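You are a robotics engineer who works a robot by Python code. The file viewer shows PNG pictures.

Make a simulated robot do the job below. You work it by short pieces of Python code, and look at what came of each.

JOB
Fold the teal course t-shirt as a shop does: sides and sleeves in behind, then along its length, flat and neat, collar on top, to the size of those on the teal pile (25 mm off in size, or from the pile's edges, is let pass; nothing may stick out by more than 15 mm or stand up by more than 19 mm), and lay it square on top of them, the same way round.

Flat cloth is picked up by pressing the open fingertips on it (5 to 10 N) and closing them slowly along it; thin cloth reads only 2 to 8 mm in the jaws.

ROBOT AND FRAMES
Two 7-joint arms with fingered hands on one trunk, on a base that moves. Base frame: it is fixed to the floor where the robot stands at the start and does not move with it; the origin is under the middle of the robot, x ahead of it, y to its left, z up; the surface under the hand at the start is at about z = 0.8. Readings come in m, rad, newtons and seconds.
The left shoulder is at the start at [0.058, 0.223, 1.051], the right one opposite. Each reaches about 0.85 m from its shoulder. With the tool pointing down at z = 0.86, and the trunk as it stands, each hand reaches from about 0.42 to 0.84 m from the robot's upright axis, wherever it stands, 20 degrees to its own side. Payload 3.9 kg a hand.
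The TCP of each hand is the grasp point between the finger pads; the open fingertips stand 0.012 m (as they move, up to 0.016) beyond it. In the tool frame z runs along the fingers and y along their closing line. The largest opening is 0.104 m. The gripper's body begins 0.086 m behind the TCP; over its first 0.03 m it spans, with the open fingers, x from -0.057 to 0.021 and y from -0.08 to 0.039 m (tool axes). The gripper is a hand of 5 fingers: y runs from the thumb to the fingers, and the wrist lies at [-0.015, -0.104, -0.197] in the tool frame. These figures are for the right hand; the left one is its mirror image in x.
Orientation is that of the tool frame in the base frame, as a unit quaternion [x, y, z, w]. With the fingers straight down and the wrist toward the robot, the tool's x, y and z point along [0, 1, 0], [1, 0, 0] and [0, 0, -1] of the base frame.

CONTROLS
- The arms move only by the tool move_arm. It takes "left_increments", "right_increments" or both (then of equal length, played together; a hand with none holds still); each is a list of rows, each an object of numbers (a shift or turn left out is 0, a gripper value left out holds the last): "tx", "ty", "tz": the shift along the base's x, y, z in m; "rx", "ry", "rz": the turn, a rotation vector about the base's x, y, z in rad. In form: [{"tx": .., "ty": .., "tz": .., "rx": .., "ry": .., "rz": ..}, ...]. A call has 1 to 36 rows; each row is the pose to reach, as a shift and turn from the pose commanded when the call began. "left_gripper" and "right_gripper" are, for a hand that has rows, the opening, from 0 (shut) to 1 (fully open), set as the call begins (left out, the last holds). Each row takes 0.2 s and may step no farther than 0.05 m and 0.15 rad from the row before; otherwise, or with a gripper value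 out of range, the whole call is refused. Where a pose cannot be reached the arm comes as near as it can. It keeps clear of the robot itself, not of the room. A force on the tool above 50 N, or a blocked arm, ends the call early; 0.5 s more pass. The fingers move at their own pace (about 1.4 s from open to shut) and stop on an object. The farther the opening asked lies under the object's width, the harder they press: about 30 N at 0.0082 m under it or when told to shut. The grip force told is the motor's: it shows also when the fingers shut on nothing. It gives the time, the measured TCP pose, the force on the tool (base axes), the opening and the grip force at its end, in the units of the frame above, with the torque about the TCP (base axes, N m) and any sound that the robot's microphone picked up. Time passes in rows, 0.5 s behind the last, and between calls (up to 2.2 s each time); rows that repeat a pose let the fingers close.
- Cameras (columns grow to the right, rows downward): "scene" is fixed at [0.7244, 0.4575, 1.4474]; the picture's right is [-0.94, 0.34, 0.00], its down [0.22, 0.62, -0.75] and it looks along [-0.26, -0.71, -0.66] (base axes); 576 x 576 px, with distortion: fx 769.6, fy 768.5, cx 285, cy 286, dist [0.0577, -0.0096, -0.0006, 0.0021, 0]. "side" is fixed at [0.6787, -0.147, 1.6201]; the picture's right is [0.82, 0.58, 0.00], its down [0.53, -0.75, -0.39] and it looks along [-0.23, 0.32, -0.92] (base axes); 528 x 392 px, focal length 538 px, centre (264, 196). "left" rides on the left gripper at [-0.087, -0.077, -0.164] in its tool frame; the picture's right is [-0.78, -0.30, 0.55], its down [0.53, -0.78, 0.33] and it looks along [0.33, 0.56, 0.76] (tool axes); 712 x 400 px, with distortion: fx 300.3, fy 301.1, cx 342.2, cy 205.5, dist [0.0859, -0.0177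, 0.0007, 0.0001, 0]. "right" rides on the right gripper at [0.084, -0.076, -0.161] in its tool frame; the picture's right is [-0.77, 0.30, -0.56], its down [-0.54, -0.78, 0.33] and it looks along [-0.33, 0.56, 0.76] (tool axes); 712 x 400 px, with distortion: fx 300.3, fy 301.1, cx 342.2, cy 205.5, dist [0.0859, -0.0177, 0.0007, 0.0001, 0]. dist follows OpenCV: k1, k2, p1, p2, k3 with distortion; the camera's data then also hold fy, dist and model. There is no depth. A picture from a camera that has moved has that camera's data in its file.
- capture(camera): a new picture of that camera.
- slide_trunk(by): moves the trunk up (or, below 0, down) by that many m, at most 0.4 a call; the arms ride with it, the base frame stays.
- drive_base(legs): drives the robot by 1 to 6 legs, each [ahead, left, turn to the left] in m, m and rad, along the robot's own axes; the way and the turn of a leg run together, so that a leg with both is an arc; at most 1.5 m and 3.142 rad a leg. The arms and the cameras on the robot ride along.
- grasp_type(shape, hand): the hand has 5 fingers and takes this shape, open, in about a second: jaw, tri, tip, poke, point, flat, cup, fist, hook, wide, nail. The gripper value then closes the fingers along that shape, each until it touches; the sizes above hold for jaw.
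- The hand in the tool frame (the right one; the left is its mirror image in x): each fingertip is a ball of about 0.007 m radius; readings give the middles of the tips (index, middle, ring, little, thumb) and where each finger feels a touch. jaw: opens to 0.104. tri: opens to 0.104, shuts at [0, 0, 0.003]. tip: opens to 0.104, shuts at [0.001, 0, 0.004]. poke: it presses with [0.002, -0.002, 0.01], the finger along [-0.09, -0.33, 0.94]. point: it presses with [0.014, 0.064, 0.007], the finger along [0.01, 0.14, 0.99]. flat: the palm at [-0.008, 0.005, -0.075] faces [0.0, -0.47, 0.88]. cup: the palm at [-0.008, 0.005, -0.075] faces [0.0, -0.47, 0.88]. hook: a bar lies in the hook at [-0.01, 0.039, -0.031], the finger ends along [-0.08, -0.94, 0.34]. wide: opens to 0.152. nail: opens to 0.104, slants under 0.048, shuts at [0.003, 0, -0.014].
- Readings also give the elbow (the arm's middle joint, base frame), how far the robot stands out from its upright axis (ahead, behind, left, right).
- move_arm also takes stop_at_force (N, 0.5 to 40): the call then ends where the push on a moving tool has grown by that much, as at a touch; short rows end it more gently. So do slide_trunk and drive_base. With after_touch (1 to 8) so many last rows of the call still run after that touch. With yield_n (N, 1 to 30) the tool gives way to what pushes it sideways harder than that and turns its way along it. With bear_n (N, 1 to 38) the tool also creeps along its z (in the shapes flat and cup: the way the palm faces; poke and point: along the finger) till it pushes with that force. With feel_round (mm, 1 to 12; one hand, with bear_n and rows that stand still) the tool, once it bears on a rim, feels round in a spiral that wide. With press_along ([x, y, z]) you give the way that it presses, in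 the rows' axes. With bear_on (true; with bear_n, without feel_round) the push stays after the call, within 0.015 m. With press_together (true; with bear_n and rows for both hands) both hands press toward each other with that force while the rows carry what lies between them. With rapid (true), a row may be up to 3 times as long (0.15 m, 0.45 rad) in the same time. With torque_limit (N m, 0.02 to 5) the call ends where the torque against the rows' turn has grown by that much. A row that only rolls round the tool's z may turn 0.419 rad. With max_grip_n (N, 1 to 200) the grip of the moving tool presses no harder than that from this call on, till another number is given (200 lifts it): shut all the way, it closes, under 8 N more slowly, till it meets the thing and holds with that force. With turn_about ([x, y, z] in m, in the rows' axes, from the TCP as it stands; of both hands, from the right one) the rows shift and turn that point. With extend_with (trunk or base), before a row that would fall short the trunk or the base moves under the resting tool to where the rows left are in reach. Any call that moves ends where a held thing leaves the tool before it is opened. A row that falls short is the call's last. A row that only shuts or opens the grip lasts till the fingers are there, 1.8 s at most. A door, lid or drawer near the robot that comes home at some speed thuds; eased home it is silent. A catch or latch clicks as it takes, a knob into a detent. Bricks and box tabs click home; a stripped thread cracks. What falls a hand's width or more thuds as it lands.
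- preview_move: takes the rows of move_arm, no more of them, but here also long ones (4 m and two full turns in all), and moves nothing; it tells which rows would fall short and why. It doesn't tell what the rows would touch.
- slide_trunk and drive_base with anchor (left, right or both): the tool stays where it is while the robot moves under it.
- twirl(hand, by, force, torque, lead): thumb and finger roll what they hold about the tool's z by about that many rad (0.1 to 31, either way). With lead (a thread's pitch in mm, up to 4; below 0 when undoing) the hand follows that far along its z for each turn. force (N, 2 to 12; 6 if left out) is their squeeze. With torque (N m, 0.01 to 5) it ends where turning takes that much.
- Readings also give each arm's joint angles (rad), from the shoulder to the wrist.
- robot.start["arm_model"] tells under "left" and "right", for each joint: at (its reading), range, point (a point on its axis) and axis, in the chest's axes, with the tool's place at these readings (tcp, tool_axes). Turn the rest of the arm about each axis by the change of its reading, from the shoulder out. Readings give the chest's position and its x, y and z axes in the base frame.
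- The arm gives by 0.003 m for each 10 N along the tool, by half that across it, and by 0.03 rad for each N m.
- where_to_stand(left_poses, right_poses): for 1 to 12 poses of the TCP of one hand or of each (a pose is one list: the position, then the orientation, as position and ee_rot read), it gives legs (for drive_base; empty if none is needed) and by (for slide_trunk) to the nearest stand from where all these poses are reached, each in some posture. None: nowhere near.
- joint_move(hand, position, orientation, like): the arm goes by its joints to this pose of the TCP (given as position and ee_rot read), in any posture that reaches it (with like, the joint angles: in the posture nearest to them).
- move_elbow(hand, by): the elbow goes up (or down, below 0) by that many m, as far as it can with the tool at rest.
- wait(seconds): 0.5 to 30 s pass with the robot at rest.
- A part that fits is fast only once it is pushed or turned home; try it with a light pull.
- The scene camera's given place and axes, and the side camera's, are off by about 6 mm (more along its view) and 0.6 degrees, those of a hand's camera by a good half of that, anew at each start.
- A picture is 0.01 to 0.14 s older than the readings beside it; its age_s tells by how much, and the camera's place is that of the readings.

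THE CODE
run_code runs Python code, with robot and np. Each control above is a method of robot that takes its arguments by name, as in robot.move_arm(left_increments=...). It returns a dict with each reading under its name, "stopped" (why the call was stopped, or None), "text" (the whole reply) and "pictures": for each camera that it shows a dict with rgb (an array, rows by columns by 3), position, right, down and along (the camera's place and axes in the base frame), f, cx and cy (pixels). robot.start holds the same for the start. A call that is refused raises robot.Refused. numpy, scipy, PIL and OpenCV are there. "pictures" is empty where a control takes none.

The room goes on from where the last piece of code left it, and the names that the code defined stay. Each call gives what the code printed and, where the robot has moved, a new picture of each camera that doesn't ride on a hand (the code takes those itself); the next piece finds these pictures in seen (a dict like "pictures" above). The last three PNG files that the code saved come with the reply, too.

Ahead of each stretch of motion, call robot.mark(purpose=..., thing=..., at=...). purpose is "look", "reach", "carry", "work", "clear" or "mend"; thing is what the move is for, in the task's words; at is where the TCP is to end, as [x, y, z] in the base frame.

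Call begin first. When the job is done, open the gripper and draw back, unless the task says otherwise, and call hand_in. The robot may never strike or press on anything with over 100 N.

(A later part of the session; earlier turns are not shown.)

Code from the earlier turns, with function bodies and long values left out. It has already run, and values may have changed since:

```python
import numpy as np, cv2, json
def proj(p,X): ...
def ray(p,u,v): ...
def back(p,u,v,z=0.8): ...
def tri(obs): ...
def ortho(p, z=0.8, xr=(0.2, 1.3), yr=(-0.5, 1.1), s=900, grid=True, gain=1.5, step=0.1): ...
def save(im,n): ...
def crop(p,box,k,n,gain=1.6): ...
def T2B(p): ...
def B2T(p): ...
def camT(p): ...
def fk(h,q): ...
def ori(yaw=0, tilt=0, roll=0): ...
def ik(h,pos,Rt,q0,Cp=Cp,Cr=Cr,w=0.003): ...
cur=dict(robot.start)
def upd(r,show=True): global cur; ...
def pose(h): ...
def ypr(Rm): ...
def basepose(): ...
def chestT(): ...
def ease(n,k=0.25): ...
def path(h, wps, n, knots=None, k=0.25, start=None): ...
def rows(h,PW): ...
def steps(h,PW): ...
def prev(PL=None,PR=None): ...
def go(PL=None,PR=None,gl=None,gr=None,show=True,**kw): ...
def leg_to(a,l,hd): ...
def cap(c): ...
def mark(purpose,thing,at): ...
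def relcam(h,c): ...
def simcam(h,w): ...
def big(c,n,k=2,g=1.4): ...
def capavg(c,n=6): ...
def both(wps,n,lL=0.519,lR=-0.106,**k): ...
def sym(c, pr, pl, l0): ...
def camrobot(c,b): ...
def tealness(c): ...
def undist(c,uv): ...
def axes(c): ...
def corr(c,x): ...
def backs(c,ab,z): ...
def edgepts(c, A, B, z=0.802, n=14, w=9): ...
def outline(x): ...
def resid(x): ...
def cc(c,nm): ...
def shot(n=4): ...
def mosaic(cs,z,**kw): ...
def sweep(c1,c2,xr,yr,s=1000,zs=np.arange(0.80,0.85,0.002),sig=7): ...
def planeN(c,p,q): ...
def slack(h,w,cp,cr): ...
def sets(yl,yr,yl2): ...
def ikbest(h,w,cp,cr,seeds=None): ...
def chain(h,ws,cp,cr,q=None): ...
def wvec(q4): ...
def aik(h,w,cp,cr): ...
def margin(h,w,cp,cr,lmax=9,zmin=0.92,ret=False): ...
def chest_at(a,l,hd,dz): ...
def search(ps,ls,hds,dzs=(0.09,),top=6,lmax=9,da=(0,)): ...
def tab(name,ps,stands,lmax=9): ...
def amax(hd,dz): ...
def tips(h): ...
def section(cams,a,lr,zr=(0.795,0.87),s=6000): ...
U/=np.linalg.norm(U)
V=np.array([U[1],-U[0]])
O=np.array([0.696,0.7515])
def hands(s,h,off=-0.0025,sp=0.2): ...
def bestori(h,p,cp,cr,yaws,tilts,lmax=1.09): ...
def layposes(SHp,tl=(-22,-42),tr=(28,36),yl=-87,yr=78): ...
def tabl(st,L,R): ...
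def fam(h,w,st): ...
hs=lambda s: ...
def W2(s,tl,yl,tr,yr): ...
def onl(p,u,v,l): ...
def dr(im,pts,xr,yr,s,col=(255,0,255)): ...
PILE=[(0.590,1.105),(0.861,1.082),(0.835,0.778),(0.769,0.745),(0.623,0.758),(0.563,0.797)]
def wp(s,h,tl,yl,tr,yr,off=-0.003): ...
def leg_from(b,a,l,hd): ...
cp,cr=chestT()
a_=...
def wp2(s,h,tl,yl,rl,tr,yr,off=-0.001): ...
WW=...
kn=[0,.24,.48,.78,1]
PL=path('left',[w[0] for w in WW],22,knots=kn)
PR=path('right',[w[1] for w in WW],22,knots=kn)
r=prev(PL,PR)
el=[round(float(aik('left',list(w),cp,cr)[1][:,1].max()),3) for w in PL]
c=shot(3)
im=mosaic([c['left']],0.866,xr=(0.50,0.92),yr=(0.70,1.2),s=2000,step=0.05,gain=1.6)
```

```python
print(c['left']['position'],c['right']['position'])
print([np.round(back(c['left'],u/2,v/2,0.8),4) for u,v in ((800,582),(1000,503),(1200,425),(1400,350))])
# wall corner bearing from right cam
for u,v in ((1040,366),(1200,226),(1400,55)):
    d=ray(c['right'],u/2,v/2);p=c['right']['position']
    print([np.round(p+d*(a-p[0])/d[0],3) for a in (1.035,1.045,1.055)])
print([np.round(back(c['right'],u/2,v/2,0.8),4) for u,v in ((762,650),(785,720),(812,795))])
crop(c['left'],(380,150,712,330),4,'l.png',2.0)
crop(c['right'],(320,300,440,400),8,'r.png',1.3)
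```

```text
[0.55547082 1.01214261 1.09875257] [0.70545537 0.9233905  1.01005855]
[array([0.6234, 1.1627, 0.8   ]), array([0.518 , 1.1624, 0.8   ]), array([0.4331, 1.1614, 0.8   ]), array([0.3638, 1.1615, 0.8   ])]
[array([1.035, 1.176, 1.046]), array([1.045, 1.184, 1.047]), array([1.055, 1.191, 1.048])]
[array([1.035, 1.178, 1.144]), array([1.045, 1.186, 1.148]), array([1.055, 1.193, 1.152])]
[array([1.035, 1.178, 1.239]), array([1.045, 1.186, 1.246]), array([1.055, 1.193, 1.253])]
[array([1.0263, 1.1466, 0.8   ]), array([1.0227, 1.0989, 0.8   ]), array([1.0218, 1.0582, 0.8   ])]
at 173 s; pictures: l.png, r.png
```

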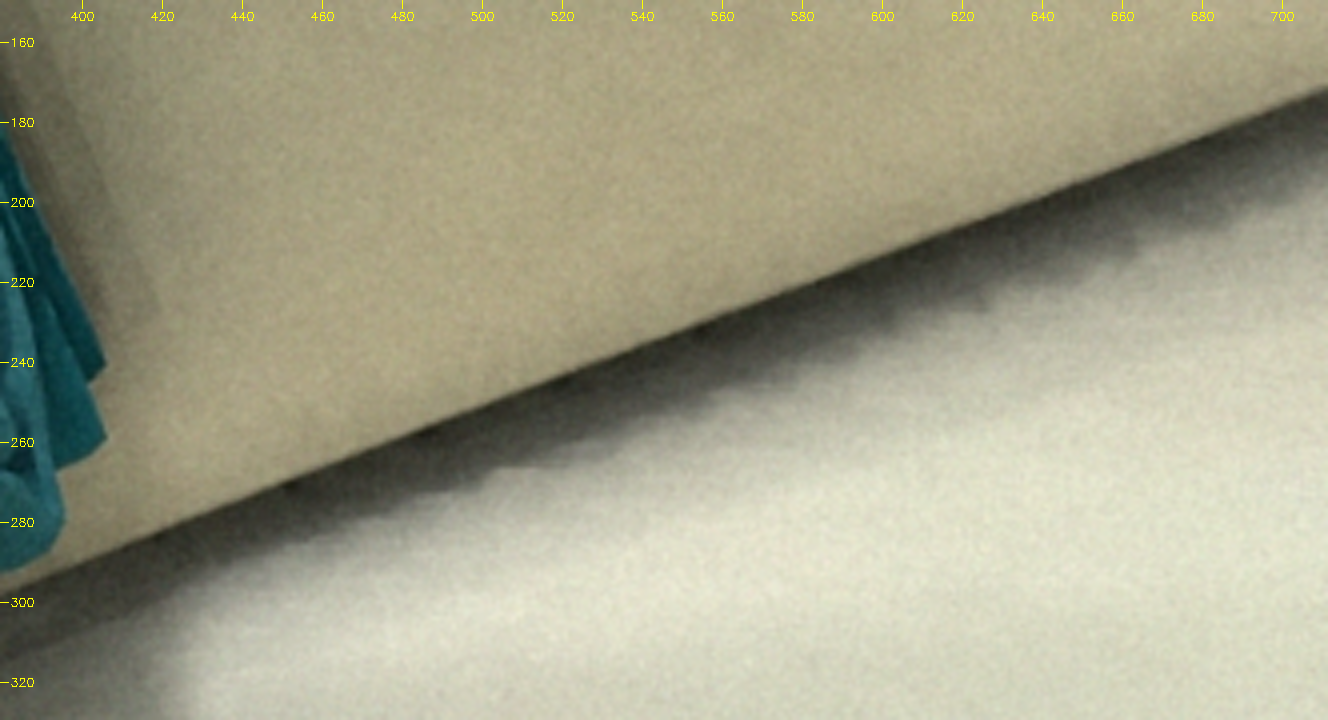

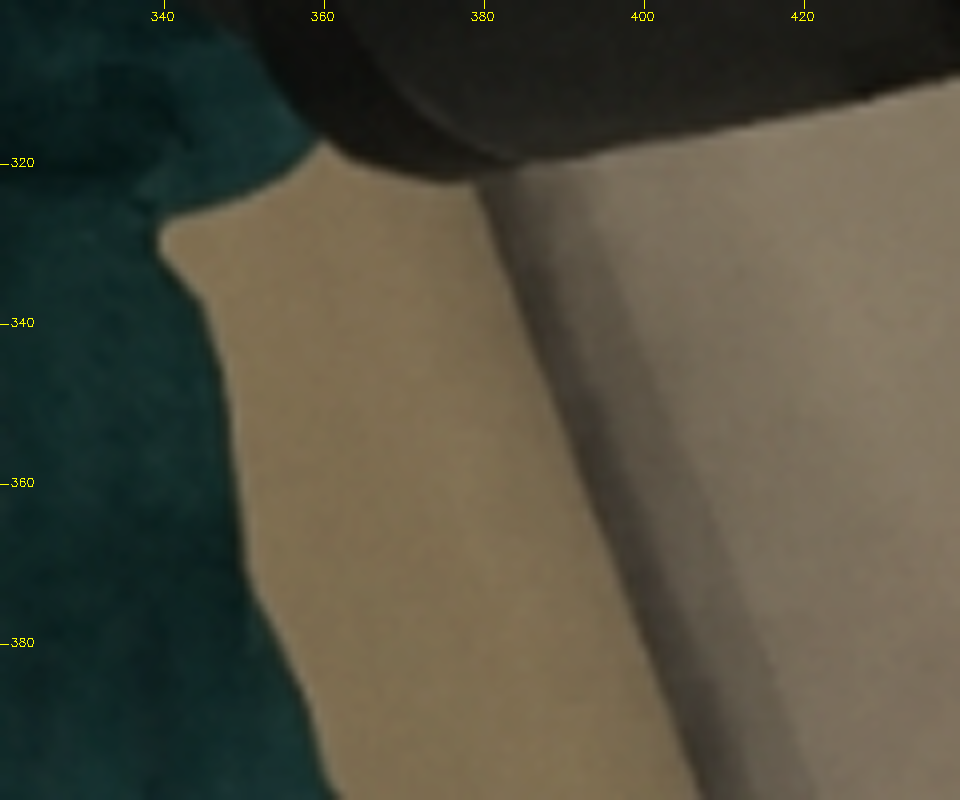

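```python
W1=wp2(0.323,0.044,-42,-86,-5.3,33,78); W1[1][2]-=0.002
PL=path('left',[W1[0]],4);PR=path('right',[W1[1]],4)
W3=wp2(0.362,0.043,-43,-86,-5.3,33,78); W3[1][2]-=0.002
for w in (W1,W3):
    S=aik('left',w[0],cp,cr);print(S[1][:,1].max(),margin('left',w[0],cp,cr),margin('right',w[1],cp,cr))
PL2=path('left',[W3[0]],8,start=np.array(W1[0]));PR2=path('right',[W3[1]],8,start=np.array(W1[1]))
r=prev(np.vstack([PL,PL2]),np.vstack([PR,PR2]))
```

```text
1.082142871968896 0.18435421259894777 0.29213465721678544
1.0826595821109064 0.12763570887662493 0.16704512156557802
left steps (np.float64(0.007), 0.003)
right steps (np.float64(0.008), 0.006)
every row is in reach
left fingertips at the last pose, as now bent (base frame): [[0.926, 0.884, 0.893], [0.942, 0.881, 0.892], [0.959, 0.877, 0.894], [0.973, 0.866, 0.903], [0.936, 0.895, 0.905]]
right fingertips at the last pose, as now bent (base frame): [[1.115, 0.816, 0.894], [1.131, 0.808, 0.895], [1.143, 0.795, 0.896], [1.152, 0.782, 0.907], [1.113, 0.799, 0.885]]
at 173 s; pictures: scene, side
```

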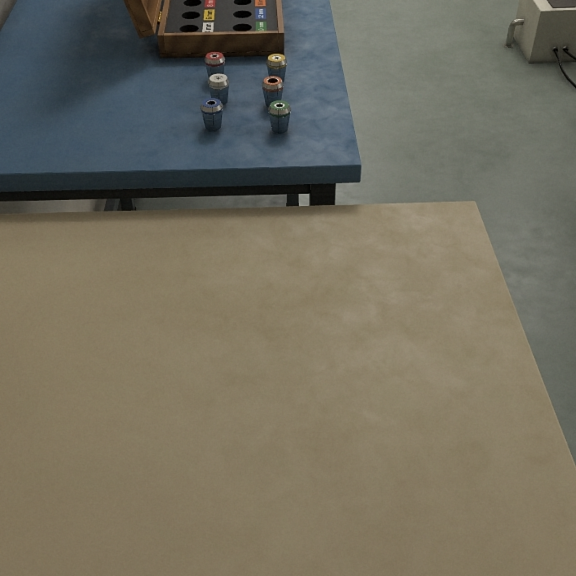

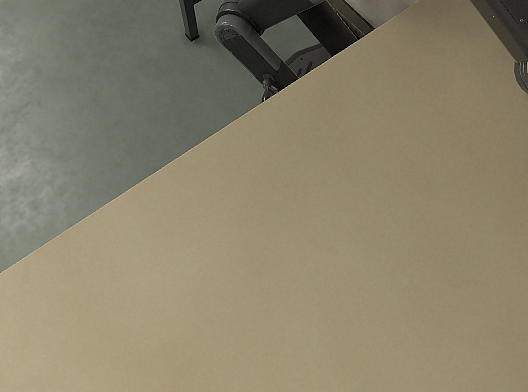

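```python
mark('carry','teal course t-shirt',PL[-1,:3])
go(PL,PR,show=False)
print(pose('left')[0],pose('right')[0],B2T(cur['left_elbow']),cur['stopped'],cur['left_wrist_force'],cur['right_wrist_force'])
c=shot(3)
big(c['left'],'left.png');big(c['right'],'right.png')
im=mosaic([c['left']],0.866,xr=(0.50,0.92),yr=(0.70,1.2),s=2000,step=0.05,gain=1.6)
save(dr(im,PILE,(0.50,0.92),(0.70,1.2),2000),'pile.png')
```

```text
[0.62221081 1.08166296 0.8988    ] [0.82160913 1.06503007 0.8969    ] [0.36027884 1.0875018  1.149     ] None [0.5, -0.5, 0.5] [-0.5, 0.7, 0.6]
at 175 s; pictures: scene, side, left.png, right.png, pile.png
```

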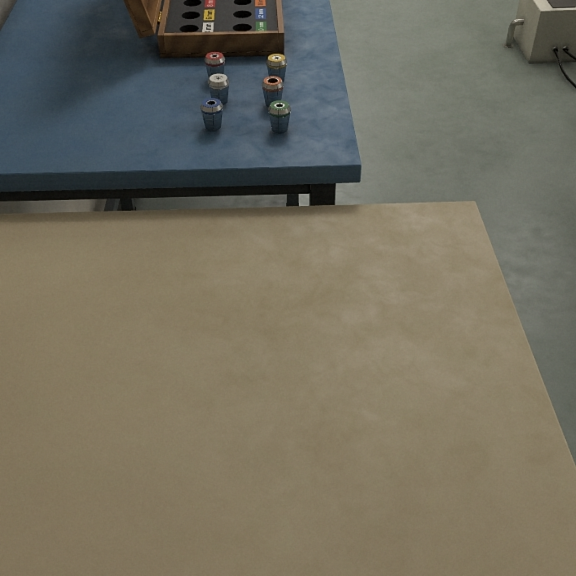

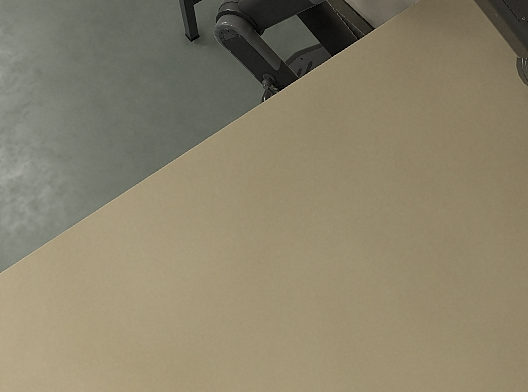

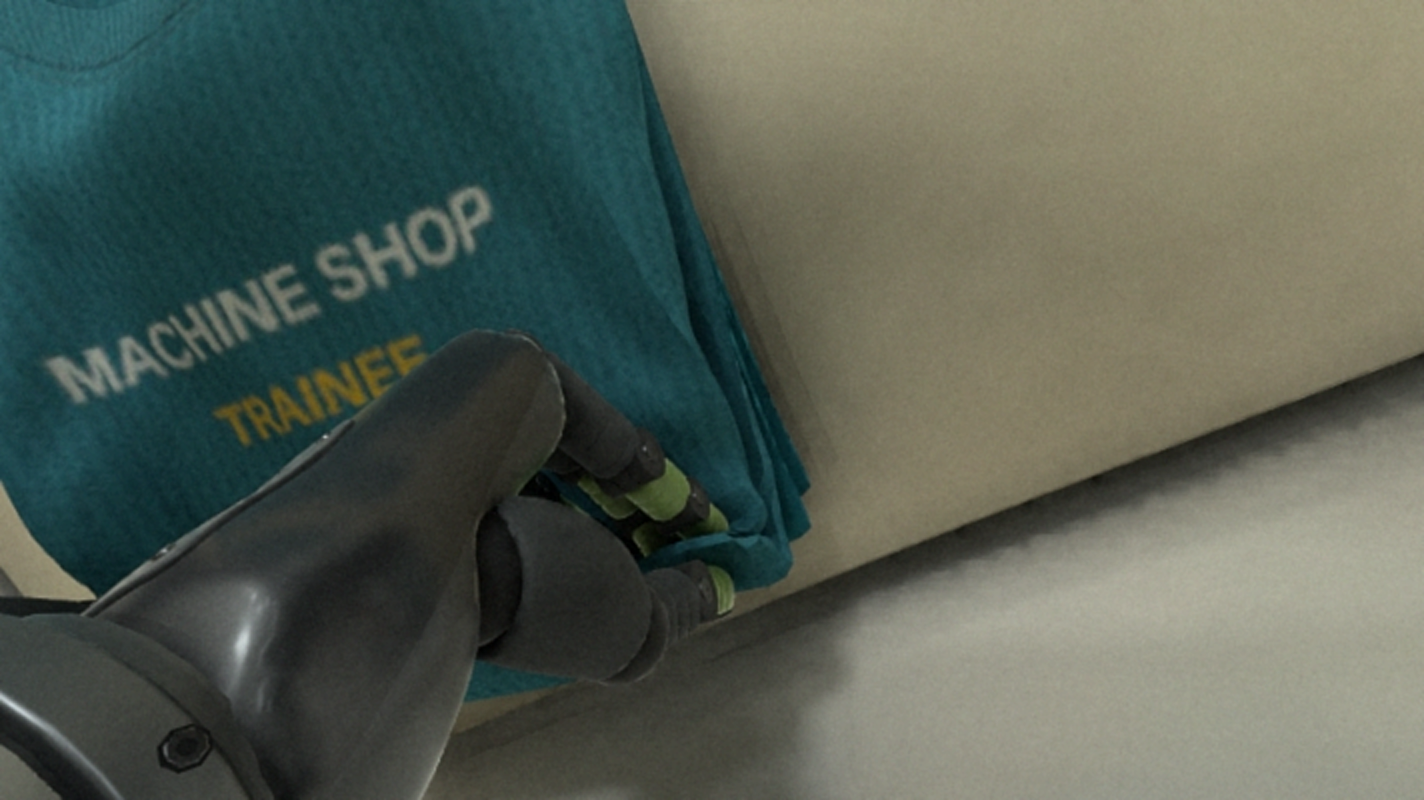

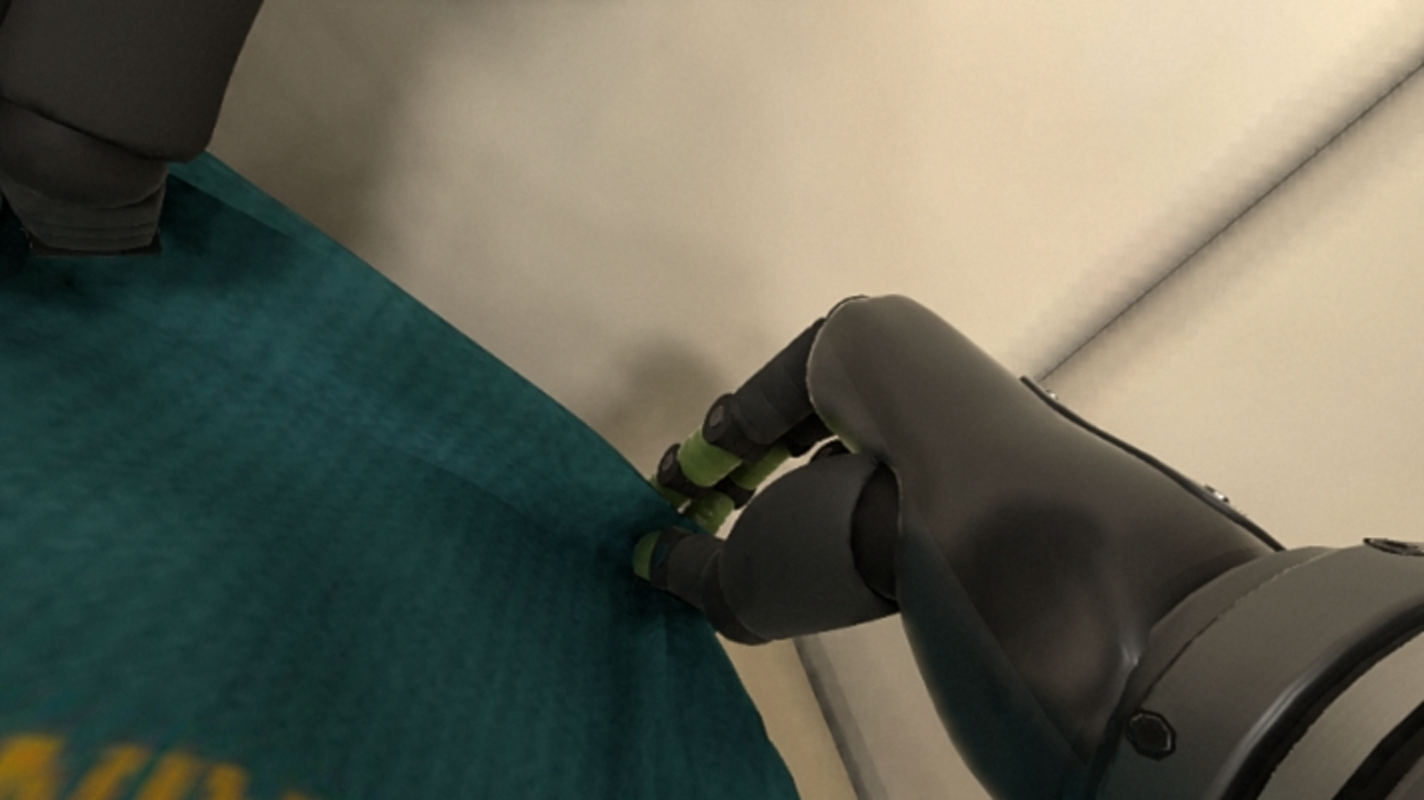

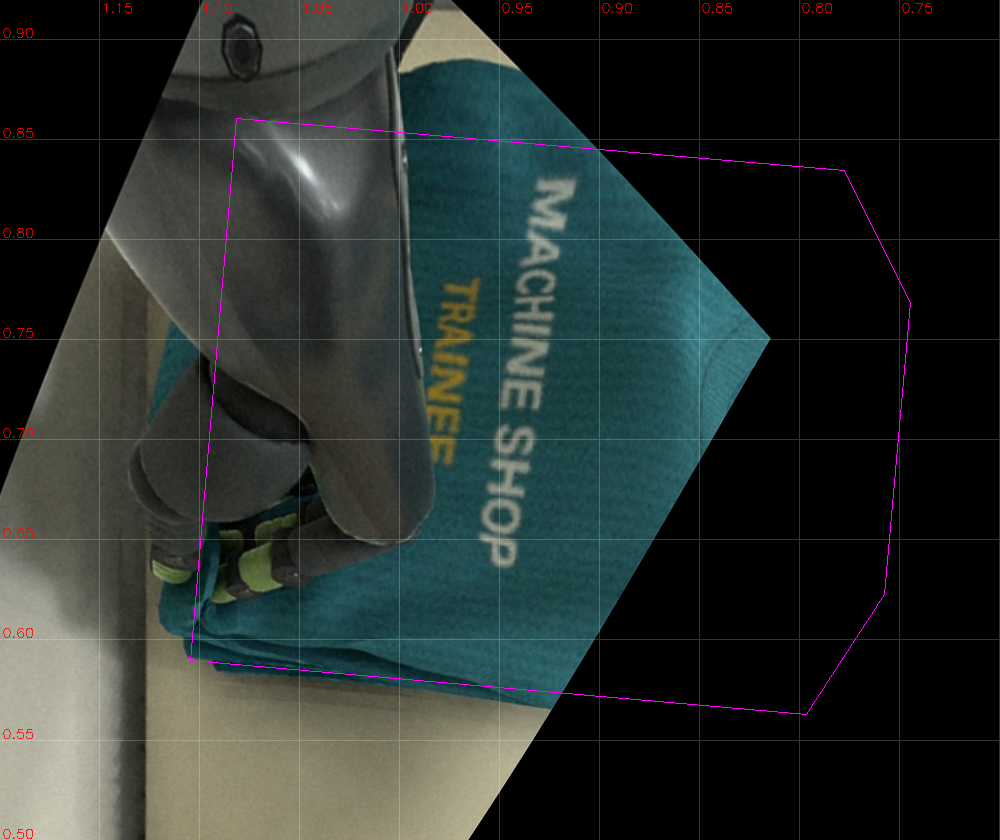

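```python
def teal(p):
    x=p['rgb'].astype(float); return (x[...,0]<0.72*x[...,1])&(x[...,2]>0.8*x[...,1])&(x[...,1]>14)
for z in (0.86,0.87,0.88,0.89):
    print(z,'R',[np.round(back(c['right'],u/2,v/2,z)[:2],3).tolist() for u,v in ((720,635),(762,720),(799,797))],'L',[np.round(back(c['left'],u/2,v/2,z)[:2],3).tolist() for u,v in ((2,486),(35,540),(92,595))])
crop(c['right'],(0,340,160,400),8,'r.png',1.8)
crop(c['left'],(90,160,230,235),8,'l.png',1.8)
```

```text
0.86 R [[0.874, 1.062], [0.883, 1.031], [0.889, 1.008]] L [[0.895, 0.94], [0.9, 0.966], [0.894, 0.999]]
0.87 R [[0.861, 1.051], [0.869, 1.023], [0.875, 1.002]] L [[0.88, 0.944], [0.884, 0.969], [0.878, 1.0]]
0.88 R [[0.848, 1.041], [0.855, 1.015], [0.86, 0.996]] L [[0.864, 0.947], [0.868, 0.971], [0.863, 1.0]]
0.89 R [[0.835, 1.031], [0.841, 1.007], [0.846, 0.99]] L [[0.849, 0.951], [0.853, 0.973], [0.848, 1.001]]
at 175 s; pictures: r.png, l.png
```

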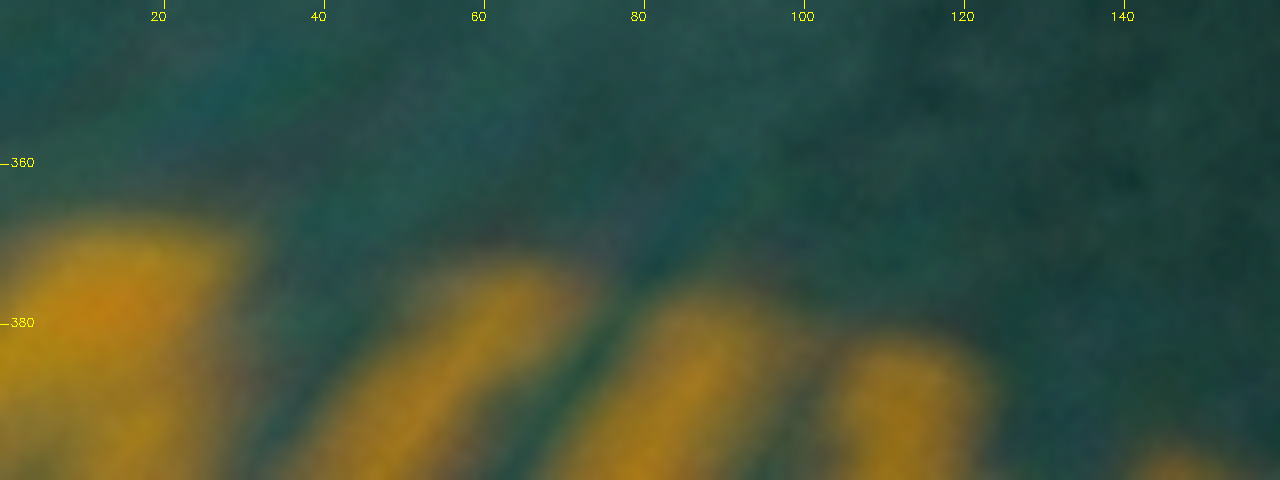

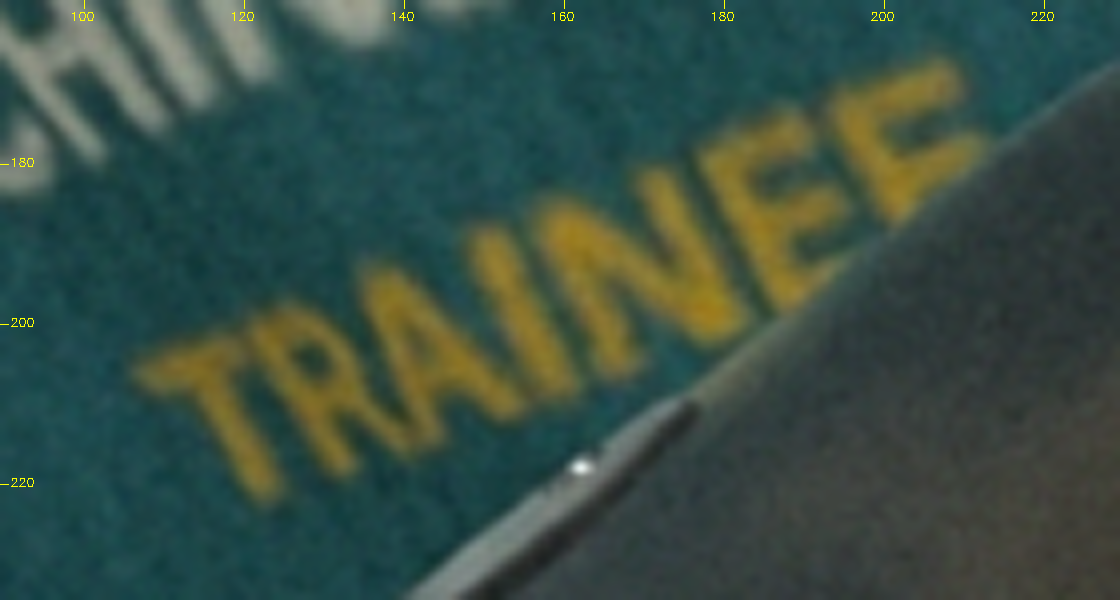

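```python
print(tri([(c['right'],88,376),(c['left'],159,208.5)]))
print(tri([(c['right'],66,372),(c['left'],166.5,206)]))
print(tri([(c['right'],15,367),(c['left'],180,201.5)]))
print(tri([(c['right'],113,382),(c['left'],152.5,211)]))
print(tips('left').round(4),tips('right').round(4))
```

```text
(array([0.72063841, 0.98534352, 0.88961005]), [array([ 6.9, -4.7]), array([ 0.8, -2. ])])
(array([0.71592998, 0.98633338, 0.8883312 ]), [array([ 6.2, -4. ]), array([ 0.7, -1.7])])
(array([0.70655209, 0.98777732, 0.88628692]), [array([ 8.6, -5. ]), array([ 0.7, -2. ])])
(array([0.72647228, 0.98459166, 0.88917089]), [array([ 6.1, -4.3]), array([ 0.9, -1.8])])
[[0.6155 1.0813 0.8944]
 [0.6316 1.083  0.8924]
 [0.6499 1.0852 0.896 ]
 [0.6659 1.0785 0.9044]
 [0.6218 1.0953 0.9055]] [[0.8159 1.0733 0.8954]
 [0.8344 1.0699 0.8959]
 [0.8496 1.0612 0.8969]
 [0.8616 1.0513 0.9082]
 [0.8194 1.0564 0.8864]]
at 175 s; pictures: none, as the robot has not moved
```

```python
Wa=wp2(0.332,0.051,-42,-86,-5.3,33,78); Wa[1][2]-=0.003
Wb=wp2(0.362,0.051,-43,-86,-5.3,33,78); Wb[1][2]-=0.003
PL=path('left',[Wa[0],Wb[0]],9,knots=[0,0.35,1]);PR=path('right',[Wa[1],Wb[1]],9,knots=[0,0.35,1])
r=prev(PL,PR)
el=[round(float(aik('left',list(w),cp,cr)[1][:,1].max()),3) for w in PL];print(el)
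assert 'every row is in reach' in r['text'] and max(el)<1.09
mark('clear','teal course t-shirt',PL[-1,:3])
go(PL,PR,0.3,0.3,show=False)
print(pose('left')[0],pose('right')[0],B2T(cur['left_elbow']),cur['stopped'],cur['left_wrist_force'],cur['right_wrist_force'])
print(tips('left').round(4),tips('right').round(4))
c=shot(3)
big(c['left'],'left.png');big(c['right'],'right.png')
im=mosaic([c['left']],0.87,xr=(0.50,0.92),yr=(0.70,1.2),s=2000,step=0.05,gain=1.6)
save(dr(im,PILE,(0.50,0.92),(0.70,1.2),2000),'pile.png')
```

```text
left steps (np.float64(0.007), 0.005)
right steps (np.float64(0.007), 0.001)
every row is in reach
left fingertips at the last pose, as now bent (base frame): [[0.926, 0.884, 0.902], [0.942, 0.881, 0.9], [0.96, 0.878, 0.903], [0.974, 0.866, 0.911], [0.936, 0.895, 0.913]]
right fingertips at the last pose, as now bent (base frame): [[1.115, 0.816, 0.901], [1.131, 0.808, 0.902], [1.143, 0.795, 0.903], [1.152, 0.782, 0.914], [1.113, 0.799, 0.892]]
[1.082, 1.083, 1.085, 1.085, 1.086, 1.086, 1.085, 1.085, 1.085]
[0.62559801 1.12034599 0.906     ] [0.82632654 1.10381558 0.9026    ] [0.35878364 1.092273   1.15      ] None [-0.1, -0.3, 0.4] [-0.5, 0.2, -0.7]
[[0.6204 1.1053 0.8867]
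 [0.6374 1.1071 0.886 ]
 [0.6533 1.1064 0.8877]
 [0.6707 1.0995 0.8944]
 [0.6243 1.1397 0.9203]] [[0.8244 1.1261 0.9118]
 [0.8412 1.1221 0.9124]
 [0.8579 1.1174 0.9151]
 [0.8714 1.1084 0.926 ]
 [0.8226 1.0857 0.887 ]]
at 177 s; pictures: scene, side, left.png, right.png, pile.png
```

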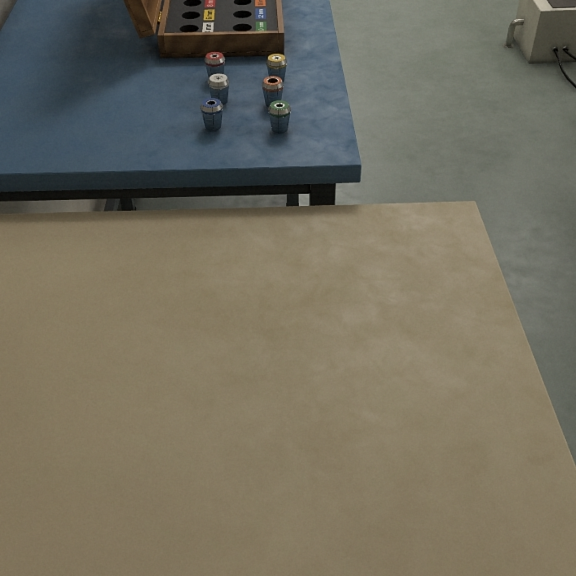

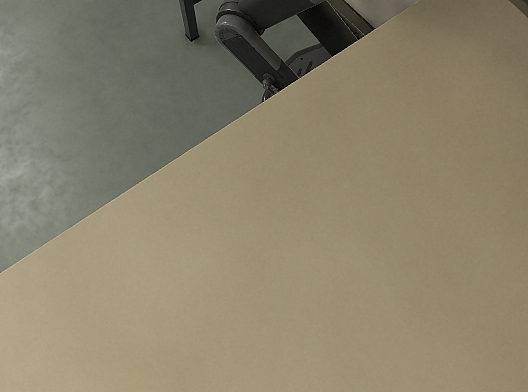

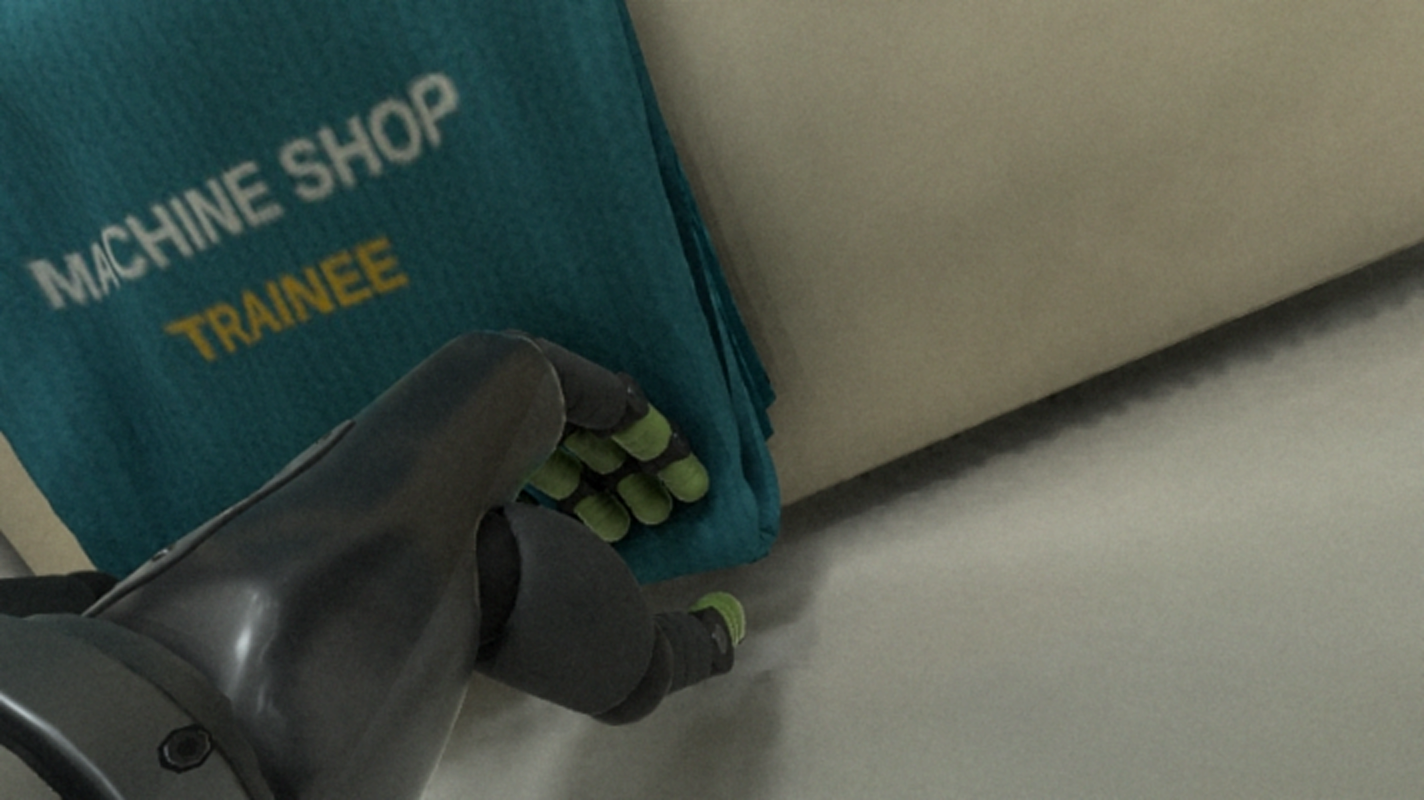

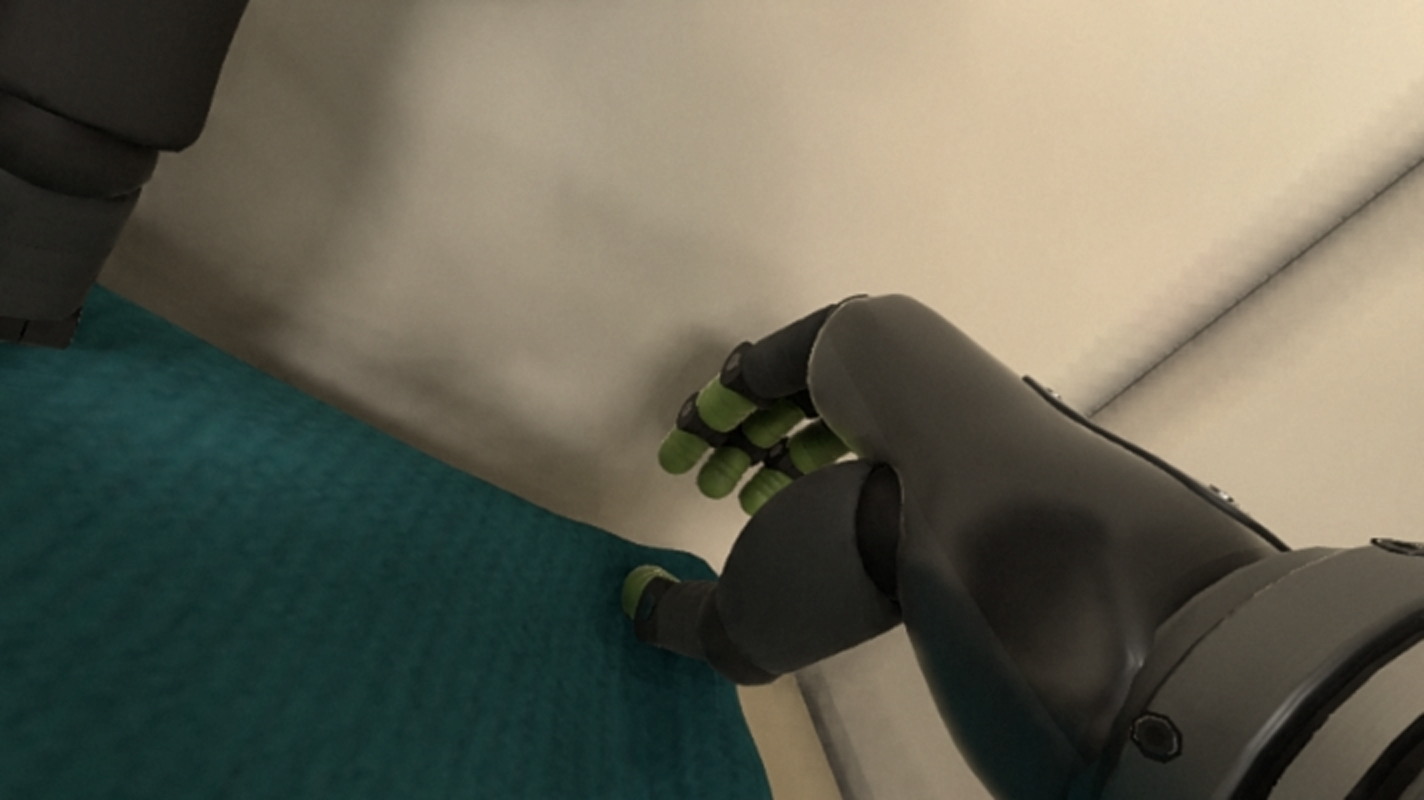

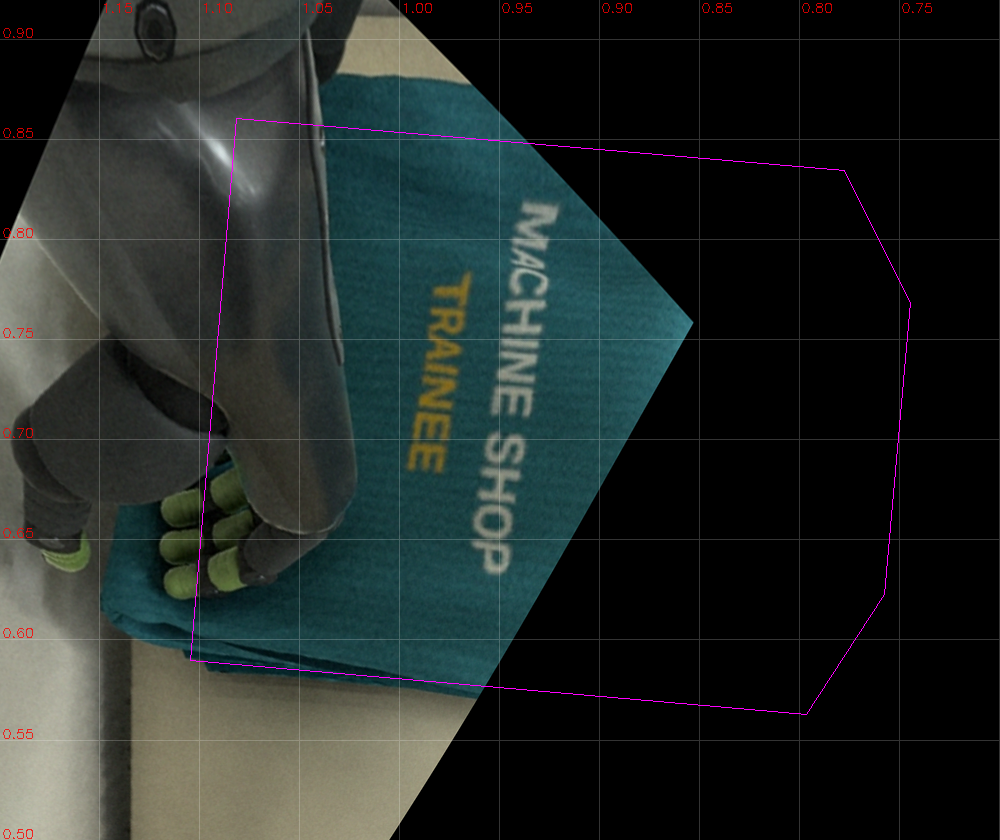

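```python
C177=c
MK={}
for h,poly in (('left',[(0,285),(45,295),(235,160),(275,163),(325,185),(362,240),(380,300),(370,340),(300,367),(245,340),(215,400),(0,400)]),('right',[(712,260),(635,270),(450,142),(410,145),(360,170),(323,225),(305,295),(355,345),(390,347),(445,317),(485,400),(712,400)])):
    m=np.ones((400,712),np.uint8); cv2.fillPoly(m,[np.array(poly,np.int32)],0); m[:4]=0;m[-4:]=0;m[:,:4]=0;m[:,-4:]=0; MK[h]=m
ss,vv=np.meshgrid(np.linspace(-0.02,0.40,12),np.linspace(-0.16,0.16,9))
GP=np.c_[O[0]+ss.ravel()*U[0]+vv.ravel()*V[0],O[1]+ss.ravel()*U[1]+vv.ravel()*V[1],np.full(ss.size,0.87)]
def vis(h,w,G=GP):
    sc=simcam(h,w); q=proj(sc,G).round().astype(int)
    ok=(q[:,0]>=0)&(q[:,0]<712)&(q[:,1]>=0)&(q[:,1]<400)
    ok[ok]=MK[h][q[ok,1],q[ok,0]]>0
    return ok.mean(),sc['position']
rng=np.random.default_rng(0)
cp,cr=chestT()
res={}
for h,lo,hi in (('left',[0.45,0.8,0.98,-110,-45,-10],[0.85,1.08,1.3,10,25,10]),('right',[0.6,0.55,0.98,-10,-35,-10],[0.92,1.05,1.3,100,35,10])):
    out=[]
    for i in range(25000):
        w=rng.uniform(lo,hi); v,p=vis(h,w)
        if v<0.9: continue
        S=aik(h,list(w),cp,cr)
        if S is None or (h=='left' and S[1][:,1].max()>1.085): continue
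        m=margin(h,list(w),cp,cr)
        if m<0.12: continue
        out.append((round(v,2),round(float(m),2),np.round(w,2).tolist(),np.round(p,2).tolist(),round(float(np.linalg.norm(p-[0.71,0.94,0.87])),2)))
    out.sort(key=lambda x:(-x[0]+x[4]*0.6)); res[h]=out
    print(h,len(out))
    for o in out[:10]: print('  ',o)
```

```text
left 8
   (np.float64(0.97), 0.24, [0.58, 0.99, 1.26, -2.17, -23.23, 7.87], [0.57, 0.88, 1.43], 0.58)
   (np.float64(0.94), 0.17, [0.67, 1.01, 1.23, -22.79, -7.82, 6.46], [0.58, 0.94, 1.39], 0.54)
   (np.float64(0.92), 0.17, [0.68, 0.99, 1.22, -4.46, -8.43, 3.79], [0.62, 0.89, 1.38], 0.52)
   (np.float64(0.94), 0.17, [0.66, 0.93, 1.25, 4.06, -3.74, 4.76], [0.6, 0.83, 1.41], 0.56)
   (np.float64(0.94), 0.16, [0.57, 0.98, 1.29, -6.33, -27.15, 9.63], [0.55, 0.87, 1.45], 0.61)
   (np.float64(0.92), 0.18, [0.59, 1.01, 1.26, -15.74, -24.16, 3.25], [0.56, 0.92, 1.44], 0.59)
   (np.float64(0.93), 0.21, [0.54, 0.95, 1.3, 1.13, -24.99, 8.73], [0.54, 0.83, 1.46], 0.63)
   (np.float64(0.92), 0.33, [0.46, 0.87, 1.3, 9.85, -19.88, 6.69], [0.46, 0.77, 1.47], 0.67)
right 1610
   (np.float64(1.0), 0.25, [0.83, 0.78, 1.16, 57.12, -16.72, 9.31], [0.76, 0.8, 1.35], 0.5)
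   (np.float64(0.99), 0.17, [0.78, 0.91, 1.18, 63.81, -24.74, -3.54], [0.69, 0.95, 1.36], 0.49)
   (np.float64(0.98), 0.36, [0.67, 0.75, 1.12, 56.27, 9.76, -6.9], [0.53, 0.72, 1.26], 0.48)
   (np.float64(0.99), 0.2, [0.81, 0.83, 1.18, 64.02, -18.62, 4.6], [0.74, 0.84, 1.36], 0.5)
   (np.float64(1.0), 0.15, [0.81, 0.81, 1.18, 84.33, -12.05, 7.02], [0.74, 0.77, 1.37], 0.52)
   (np.float64(0.98), 0.74, [0.74, 0.72, 1.1, 85.79, 7.08, -9.56], [0.63, 0.63, 1.24], 0.49)
   (np.float64(0.98), 0.56, [0.68, 0.75, 1.14, 64.32, 0.96, -8.24], [0.56, 0.72, 1.29], 0.49)
   (np.float64(0.98), 0.55, [0.75, 0.86, 1.17, 64.73, -10.19, -1.27], [0.65, 0.85, 1.34], 0.49)
   (np.float64(0.99), 0.36, [0.8, 0.77, 1.16, 84.22, -8.04, 3.55], [0.72, 0.73, 1.33], 0.51)
   (np.float64(1.0), 0.61, [0.75, 0.74, 1.17, 85.91, -4.98, -4.76], [0.65, 0.68, 1.32], 0.53)
at 177 s; pictures: none, as the robot has not moved
```

```python
PL=path('left',[[0.625,1.112,0.94,-86,-42,-5],[0.615,1.04,1.04,-84,-32,-4],[0.60,0.98,1.11,-82,-22,-1]],20,knots=[0,0.2,0.62,1])
PR=path('right',[[0.825,1.095,0.94,78,32,0],[0.815,0.96,1.06,76,14,0],[0.80,0.80,1.13,70,-8,0]],20,knots=[0,0.2,0.62,1])
el=[round(float(aik('left',list(w),cp,cr)[1][:,1].max()),3) for w in PL];print(el)
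print([round(float(margin('left',list(w),cp,cr)),2) for w in PL],[round(float(margin('right',list(w),cp,cr)),2) for w in PR],vis('right',PR[-1]),vis('left',PL[-1]))
r=prev(PL,PR)
```

```text
[1.087, 1.088, 1.09, 1.093, 1.095, 1.097, 1.099, 1.1, 1.1, 1.101, 1.101, 1.101, 1.101, 1.102, 1.104, 1.106, 1.108, 1.11, 1.111, 1.112]
[0.14, 0.14, 0.15, 0.16, 0.17, 0.18, 0.2, 0.21, 0.22, 0.23, 0.24, 0.24, 0.25, 0.25, 0.26, 0.27, 0.28, 0.29, 0.29, 0.29] [0.19, 0.2, 0.21, 0.23, 0.26, 0.29, 0.33, 0.37, 0.41, 0.44, 0.46, 0.47, 0.48, 0.49, 0.5, 0.5, 0.5, 0.49, 0.49, 0.49] (np.float64(0.9074074074074074), array([0.702741  , 0.77879957, 1.29879137])) (np.float64(0.5740740740740741), array([0.51508092, 0.97844953, 1.2921091 ]))
left steps (np.float64(0.02), 0.033)
right steps (np.float64(0.031), 0.066)
every row is in reach
left fingertips at the last pose, as now bent (base frame): [[0.857, 0.737, 1.098], [0.874, 0.735, 1.098], [0.889, 0.73, 1.101], [0.904, 0.722, 1.111], [0.87, 0.779, 1.116]]
right fingertips at the last pose, as now bent (base frame): [[1.01, 0.546, 1.123], [1.024, 0.536, 1.124], [1.038, 0.527, 1.127], [1.052, 0.52, 1.138], [0.987, 0.505, 1.131]]
at 177 s; pictures: scene, side
```

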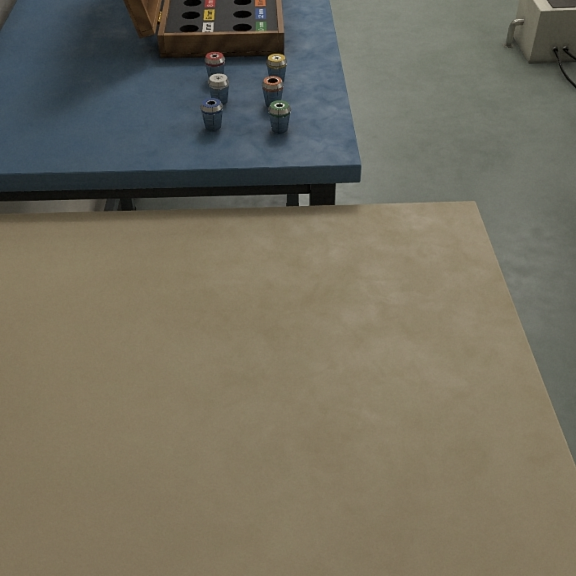

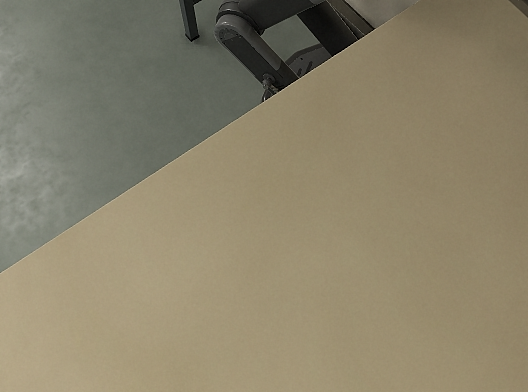

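```python
PL=path('left',[[0.625,1.112,0.94,-86,-42,-7.3],[0.617,1.04,1.04,-84,-32,-9],[0.605,0.98,1.11,-82,-22,-8]],20,knots=[0,0.2,0.62,1])
PR=path('right',[[0.825,1.095,0.94,78,32,0],[0.815,0.96,1.06,76,14,0],[0.80,0.79,1.14,72,-9,0]],20,knots=[0,0.2,0.62,1])
el=[round(float(aik('left',list(w),cp,cr)[1][:,1].max()),3) for w in PL];print(el)
mg=[round(float(margin('left',list(w),cp,cr)),2) for w in PL];print(mg,vis('right',PR[-1]))
r=prev(PL,PR)
assert 'every row is in reach' in r['text'] and max(el)<1.088 and min(mg)>0.09
mark('clear','teal course t-shirt',PL[-1,:3])
go(PL,PR,show=False)
print(pose('left')[0],pose('right')[0],B2T(cur['left_elbow']),cur['stopped'],cur['left_wrist_force'],cur['right_wrist_force'])
c=shot(4)
big(c['left'],'left.png');big(c['right'],'right.png')
XR,YR=(0.52,0.92),(0.70,1.19)
ims=[dr(mosaic([c[k]],0.87,xr=XR,yr=YR,s=1600,step=0.05,gain=1.6),PILE,XR,YR,1600) for k in ('left','right')]
save(np.hstack(ims),'pile.png')
```

```text
[1.085, 1.083, 1.081, 1.077, 1.074, 1.072, 1.07, 1.068, 1.066, 1.064, 1.062, 1.061, 1.06, 1.061, 1.061, 1.063, 1.065, 1.067, 1.068, 1.069]
[0.13, 0.12, 0.12, 0.11, 0.1, 0.1, 0.1, 0.1, 0.1, 0.11, 0.11, 0.11, 0.12, 0.12, 0.12, 0.13, 0.14, 0.15, 0.15, 0.15] (np.float64(0.9259259259259259), array([0.70445294, 0.76822753, 1.3096939 ]))
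left steps (np.float64(0.02), 0.034)
right steps (np.float64(0.031), 0.068)
every row is in reach
left fingertips at the last pose, as now bent (base frame): [[0.861, 0.736, 1.099], [0.878, 0.734, 1.096], [0.894, 0.729, 1.098], [0.91, 0.722, 1.106], [0.874, 0.777, 1.116]]
right fingertips at the last pose, as now bent (base frame): [[1.006, 0.537, 1.133], [1.02, 0.527, 1.134], [1.035, 0.518, 1.136], [1.049, 0.512, 1.148], [0.985, 0.495, 1.141]]
[0.60595855 0.98036763 1.1108    ] [0.79965035 0.78966278 1.1409    ] [0.35291911 1.07052404 1.259     ] None [0.0, 0.1, 0.3] [0.2, 0.3, 0.0]
at 182 s; pictures: scene, side, left.png, right.png, pile.png
```

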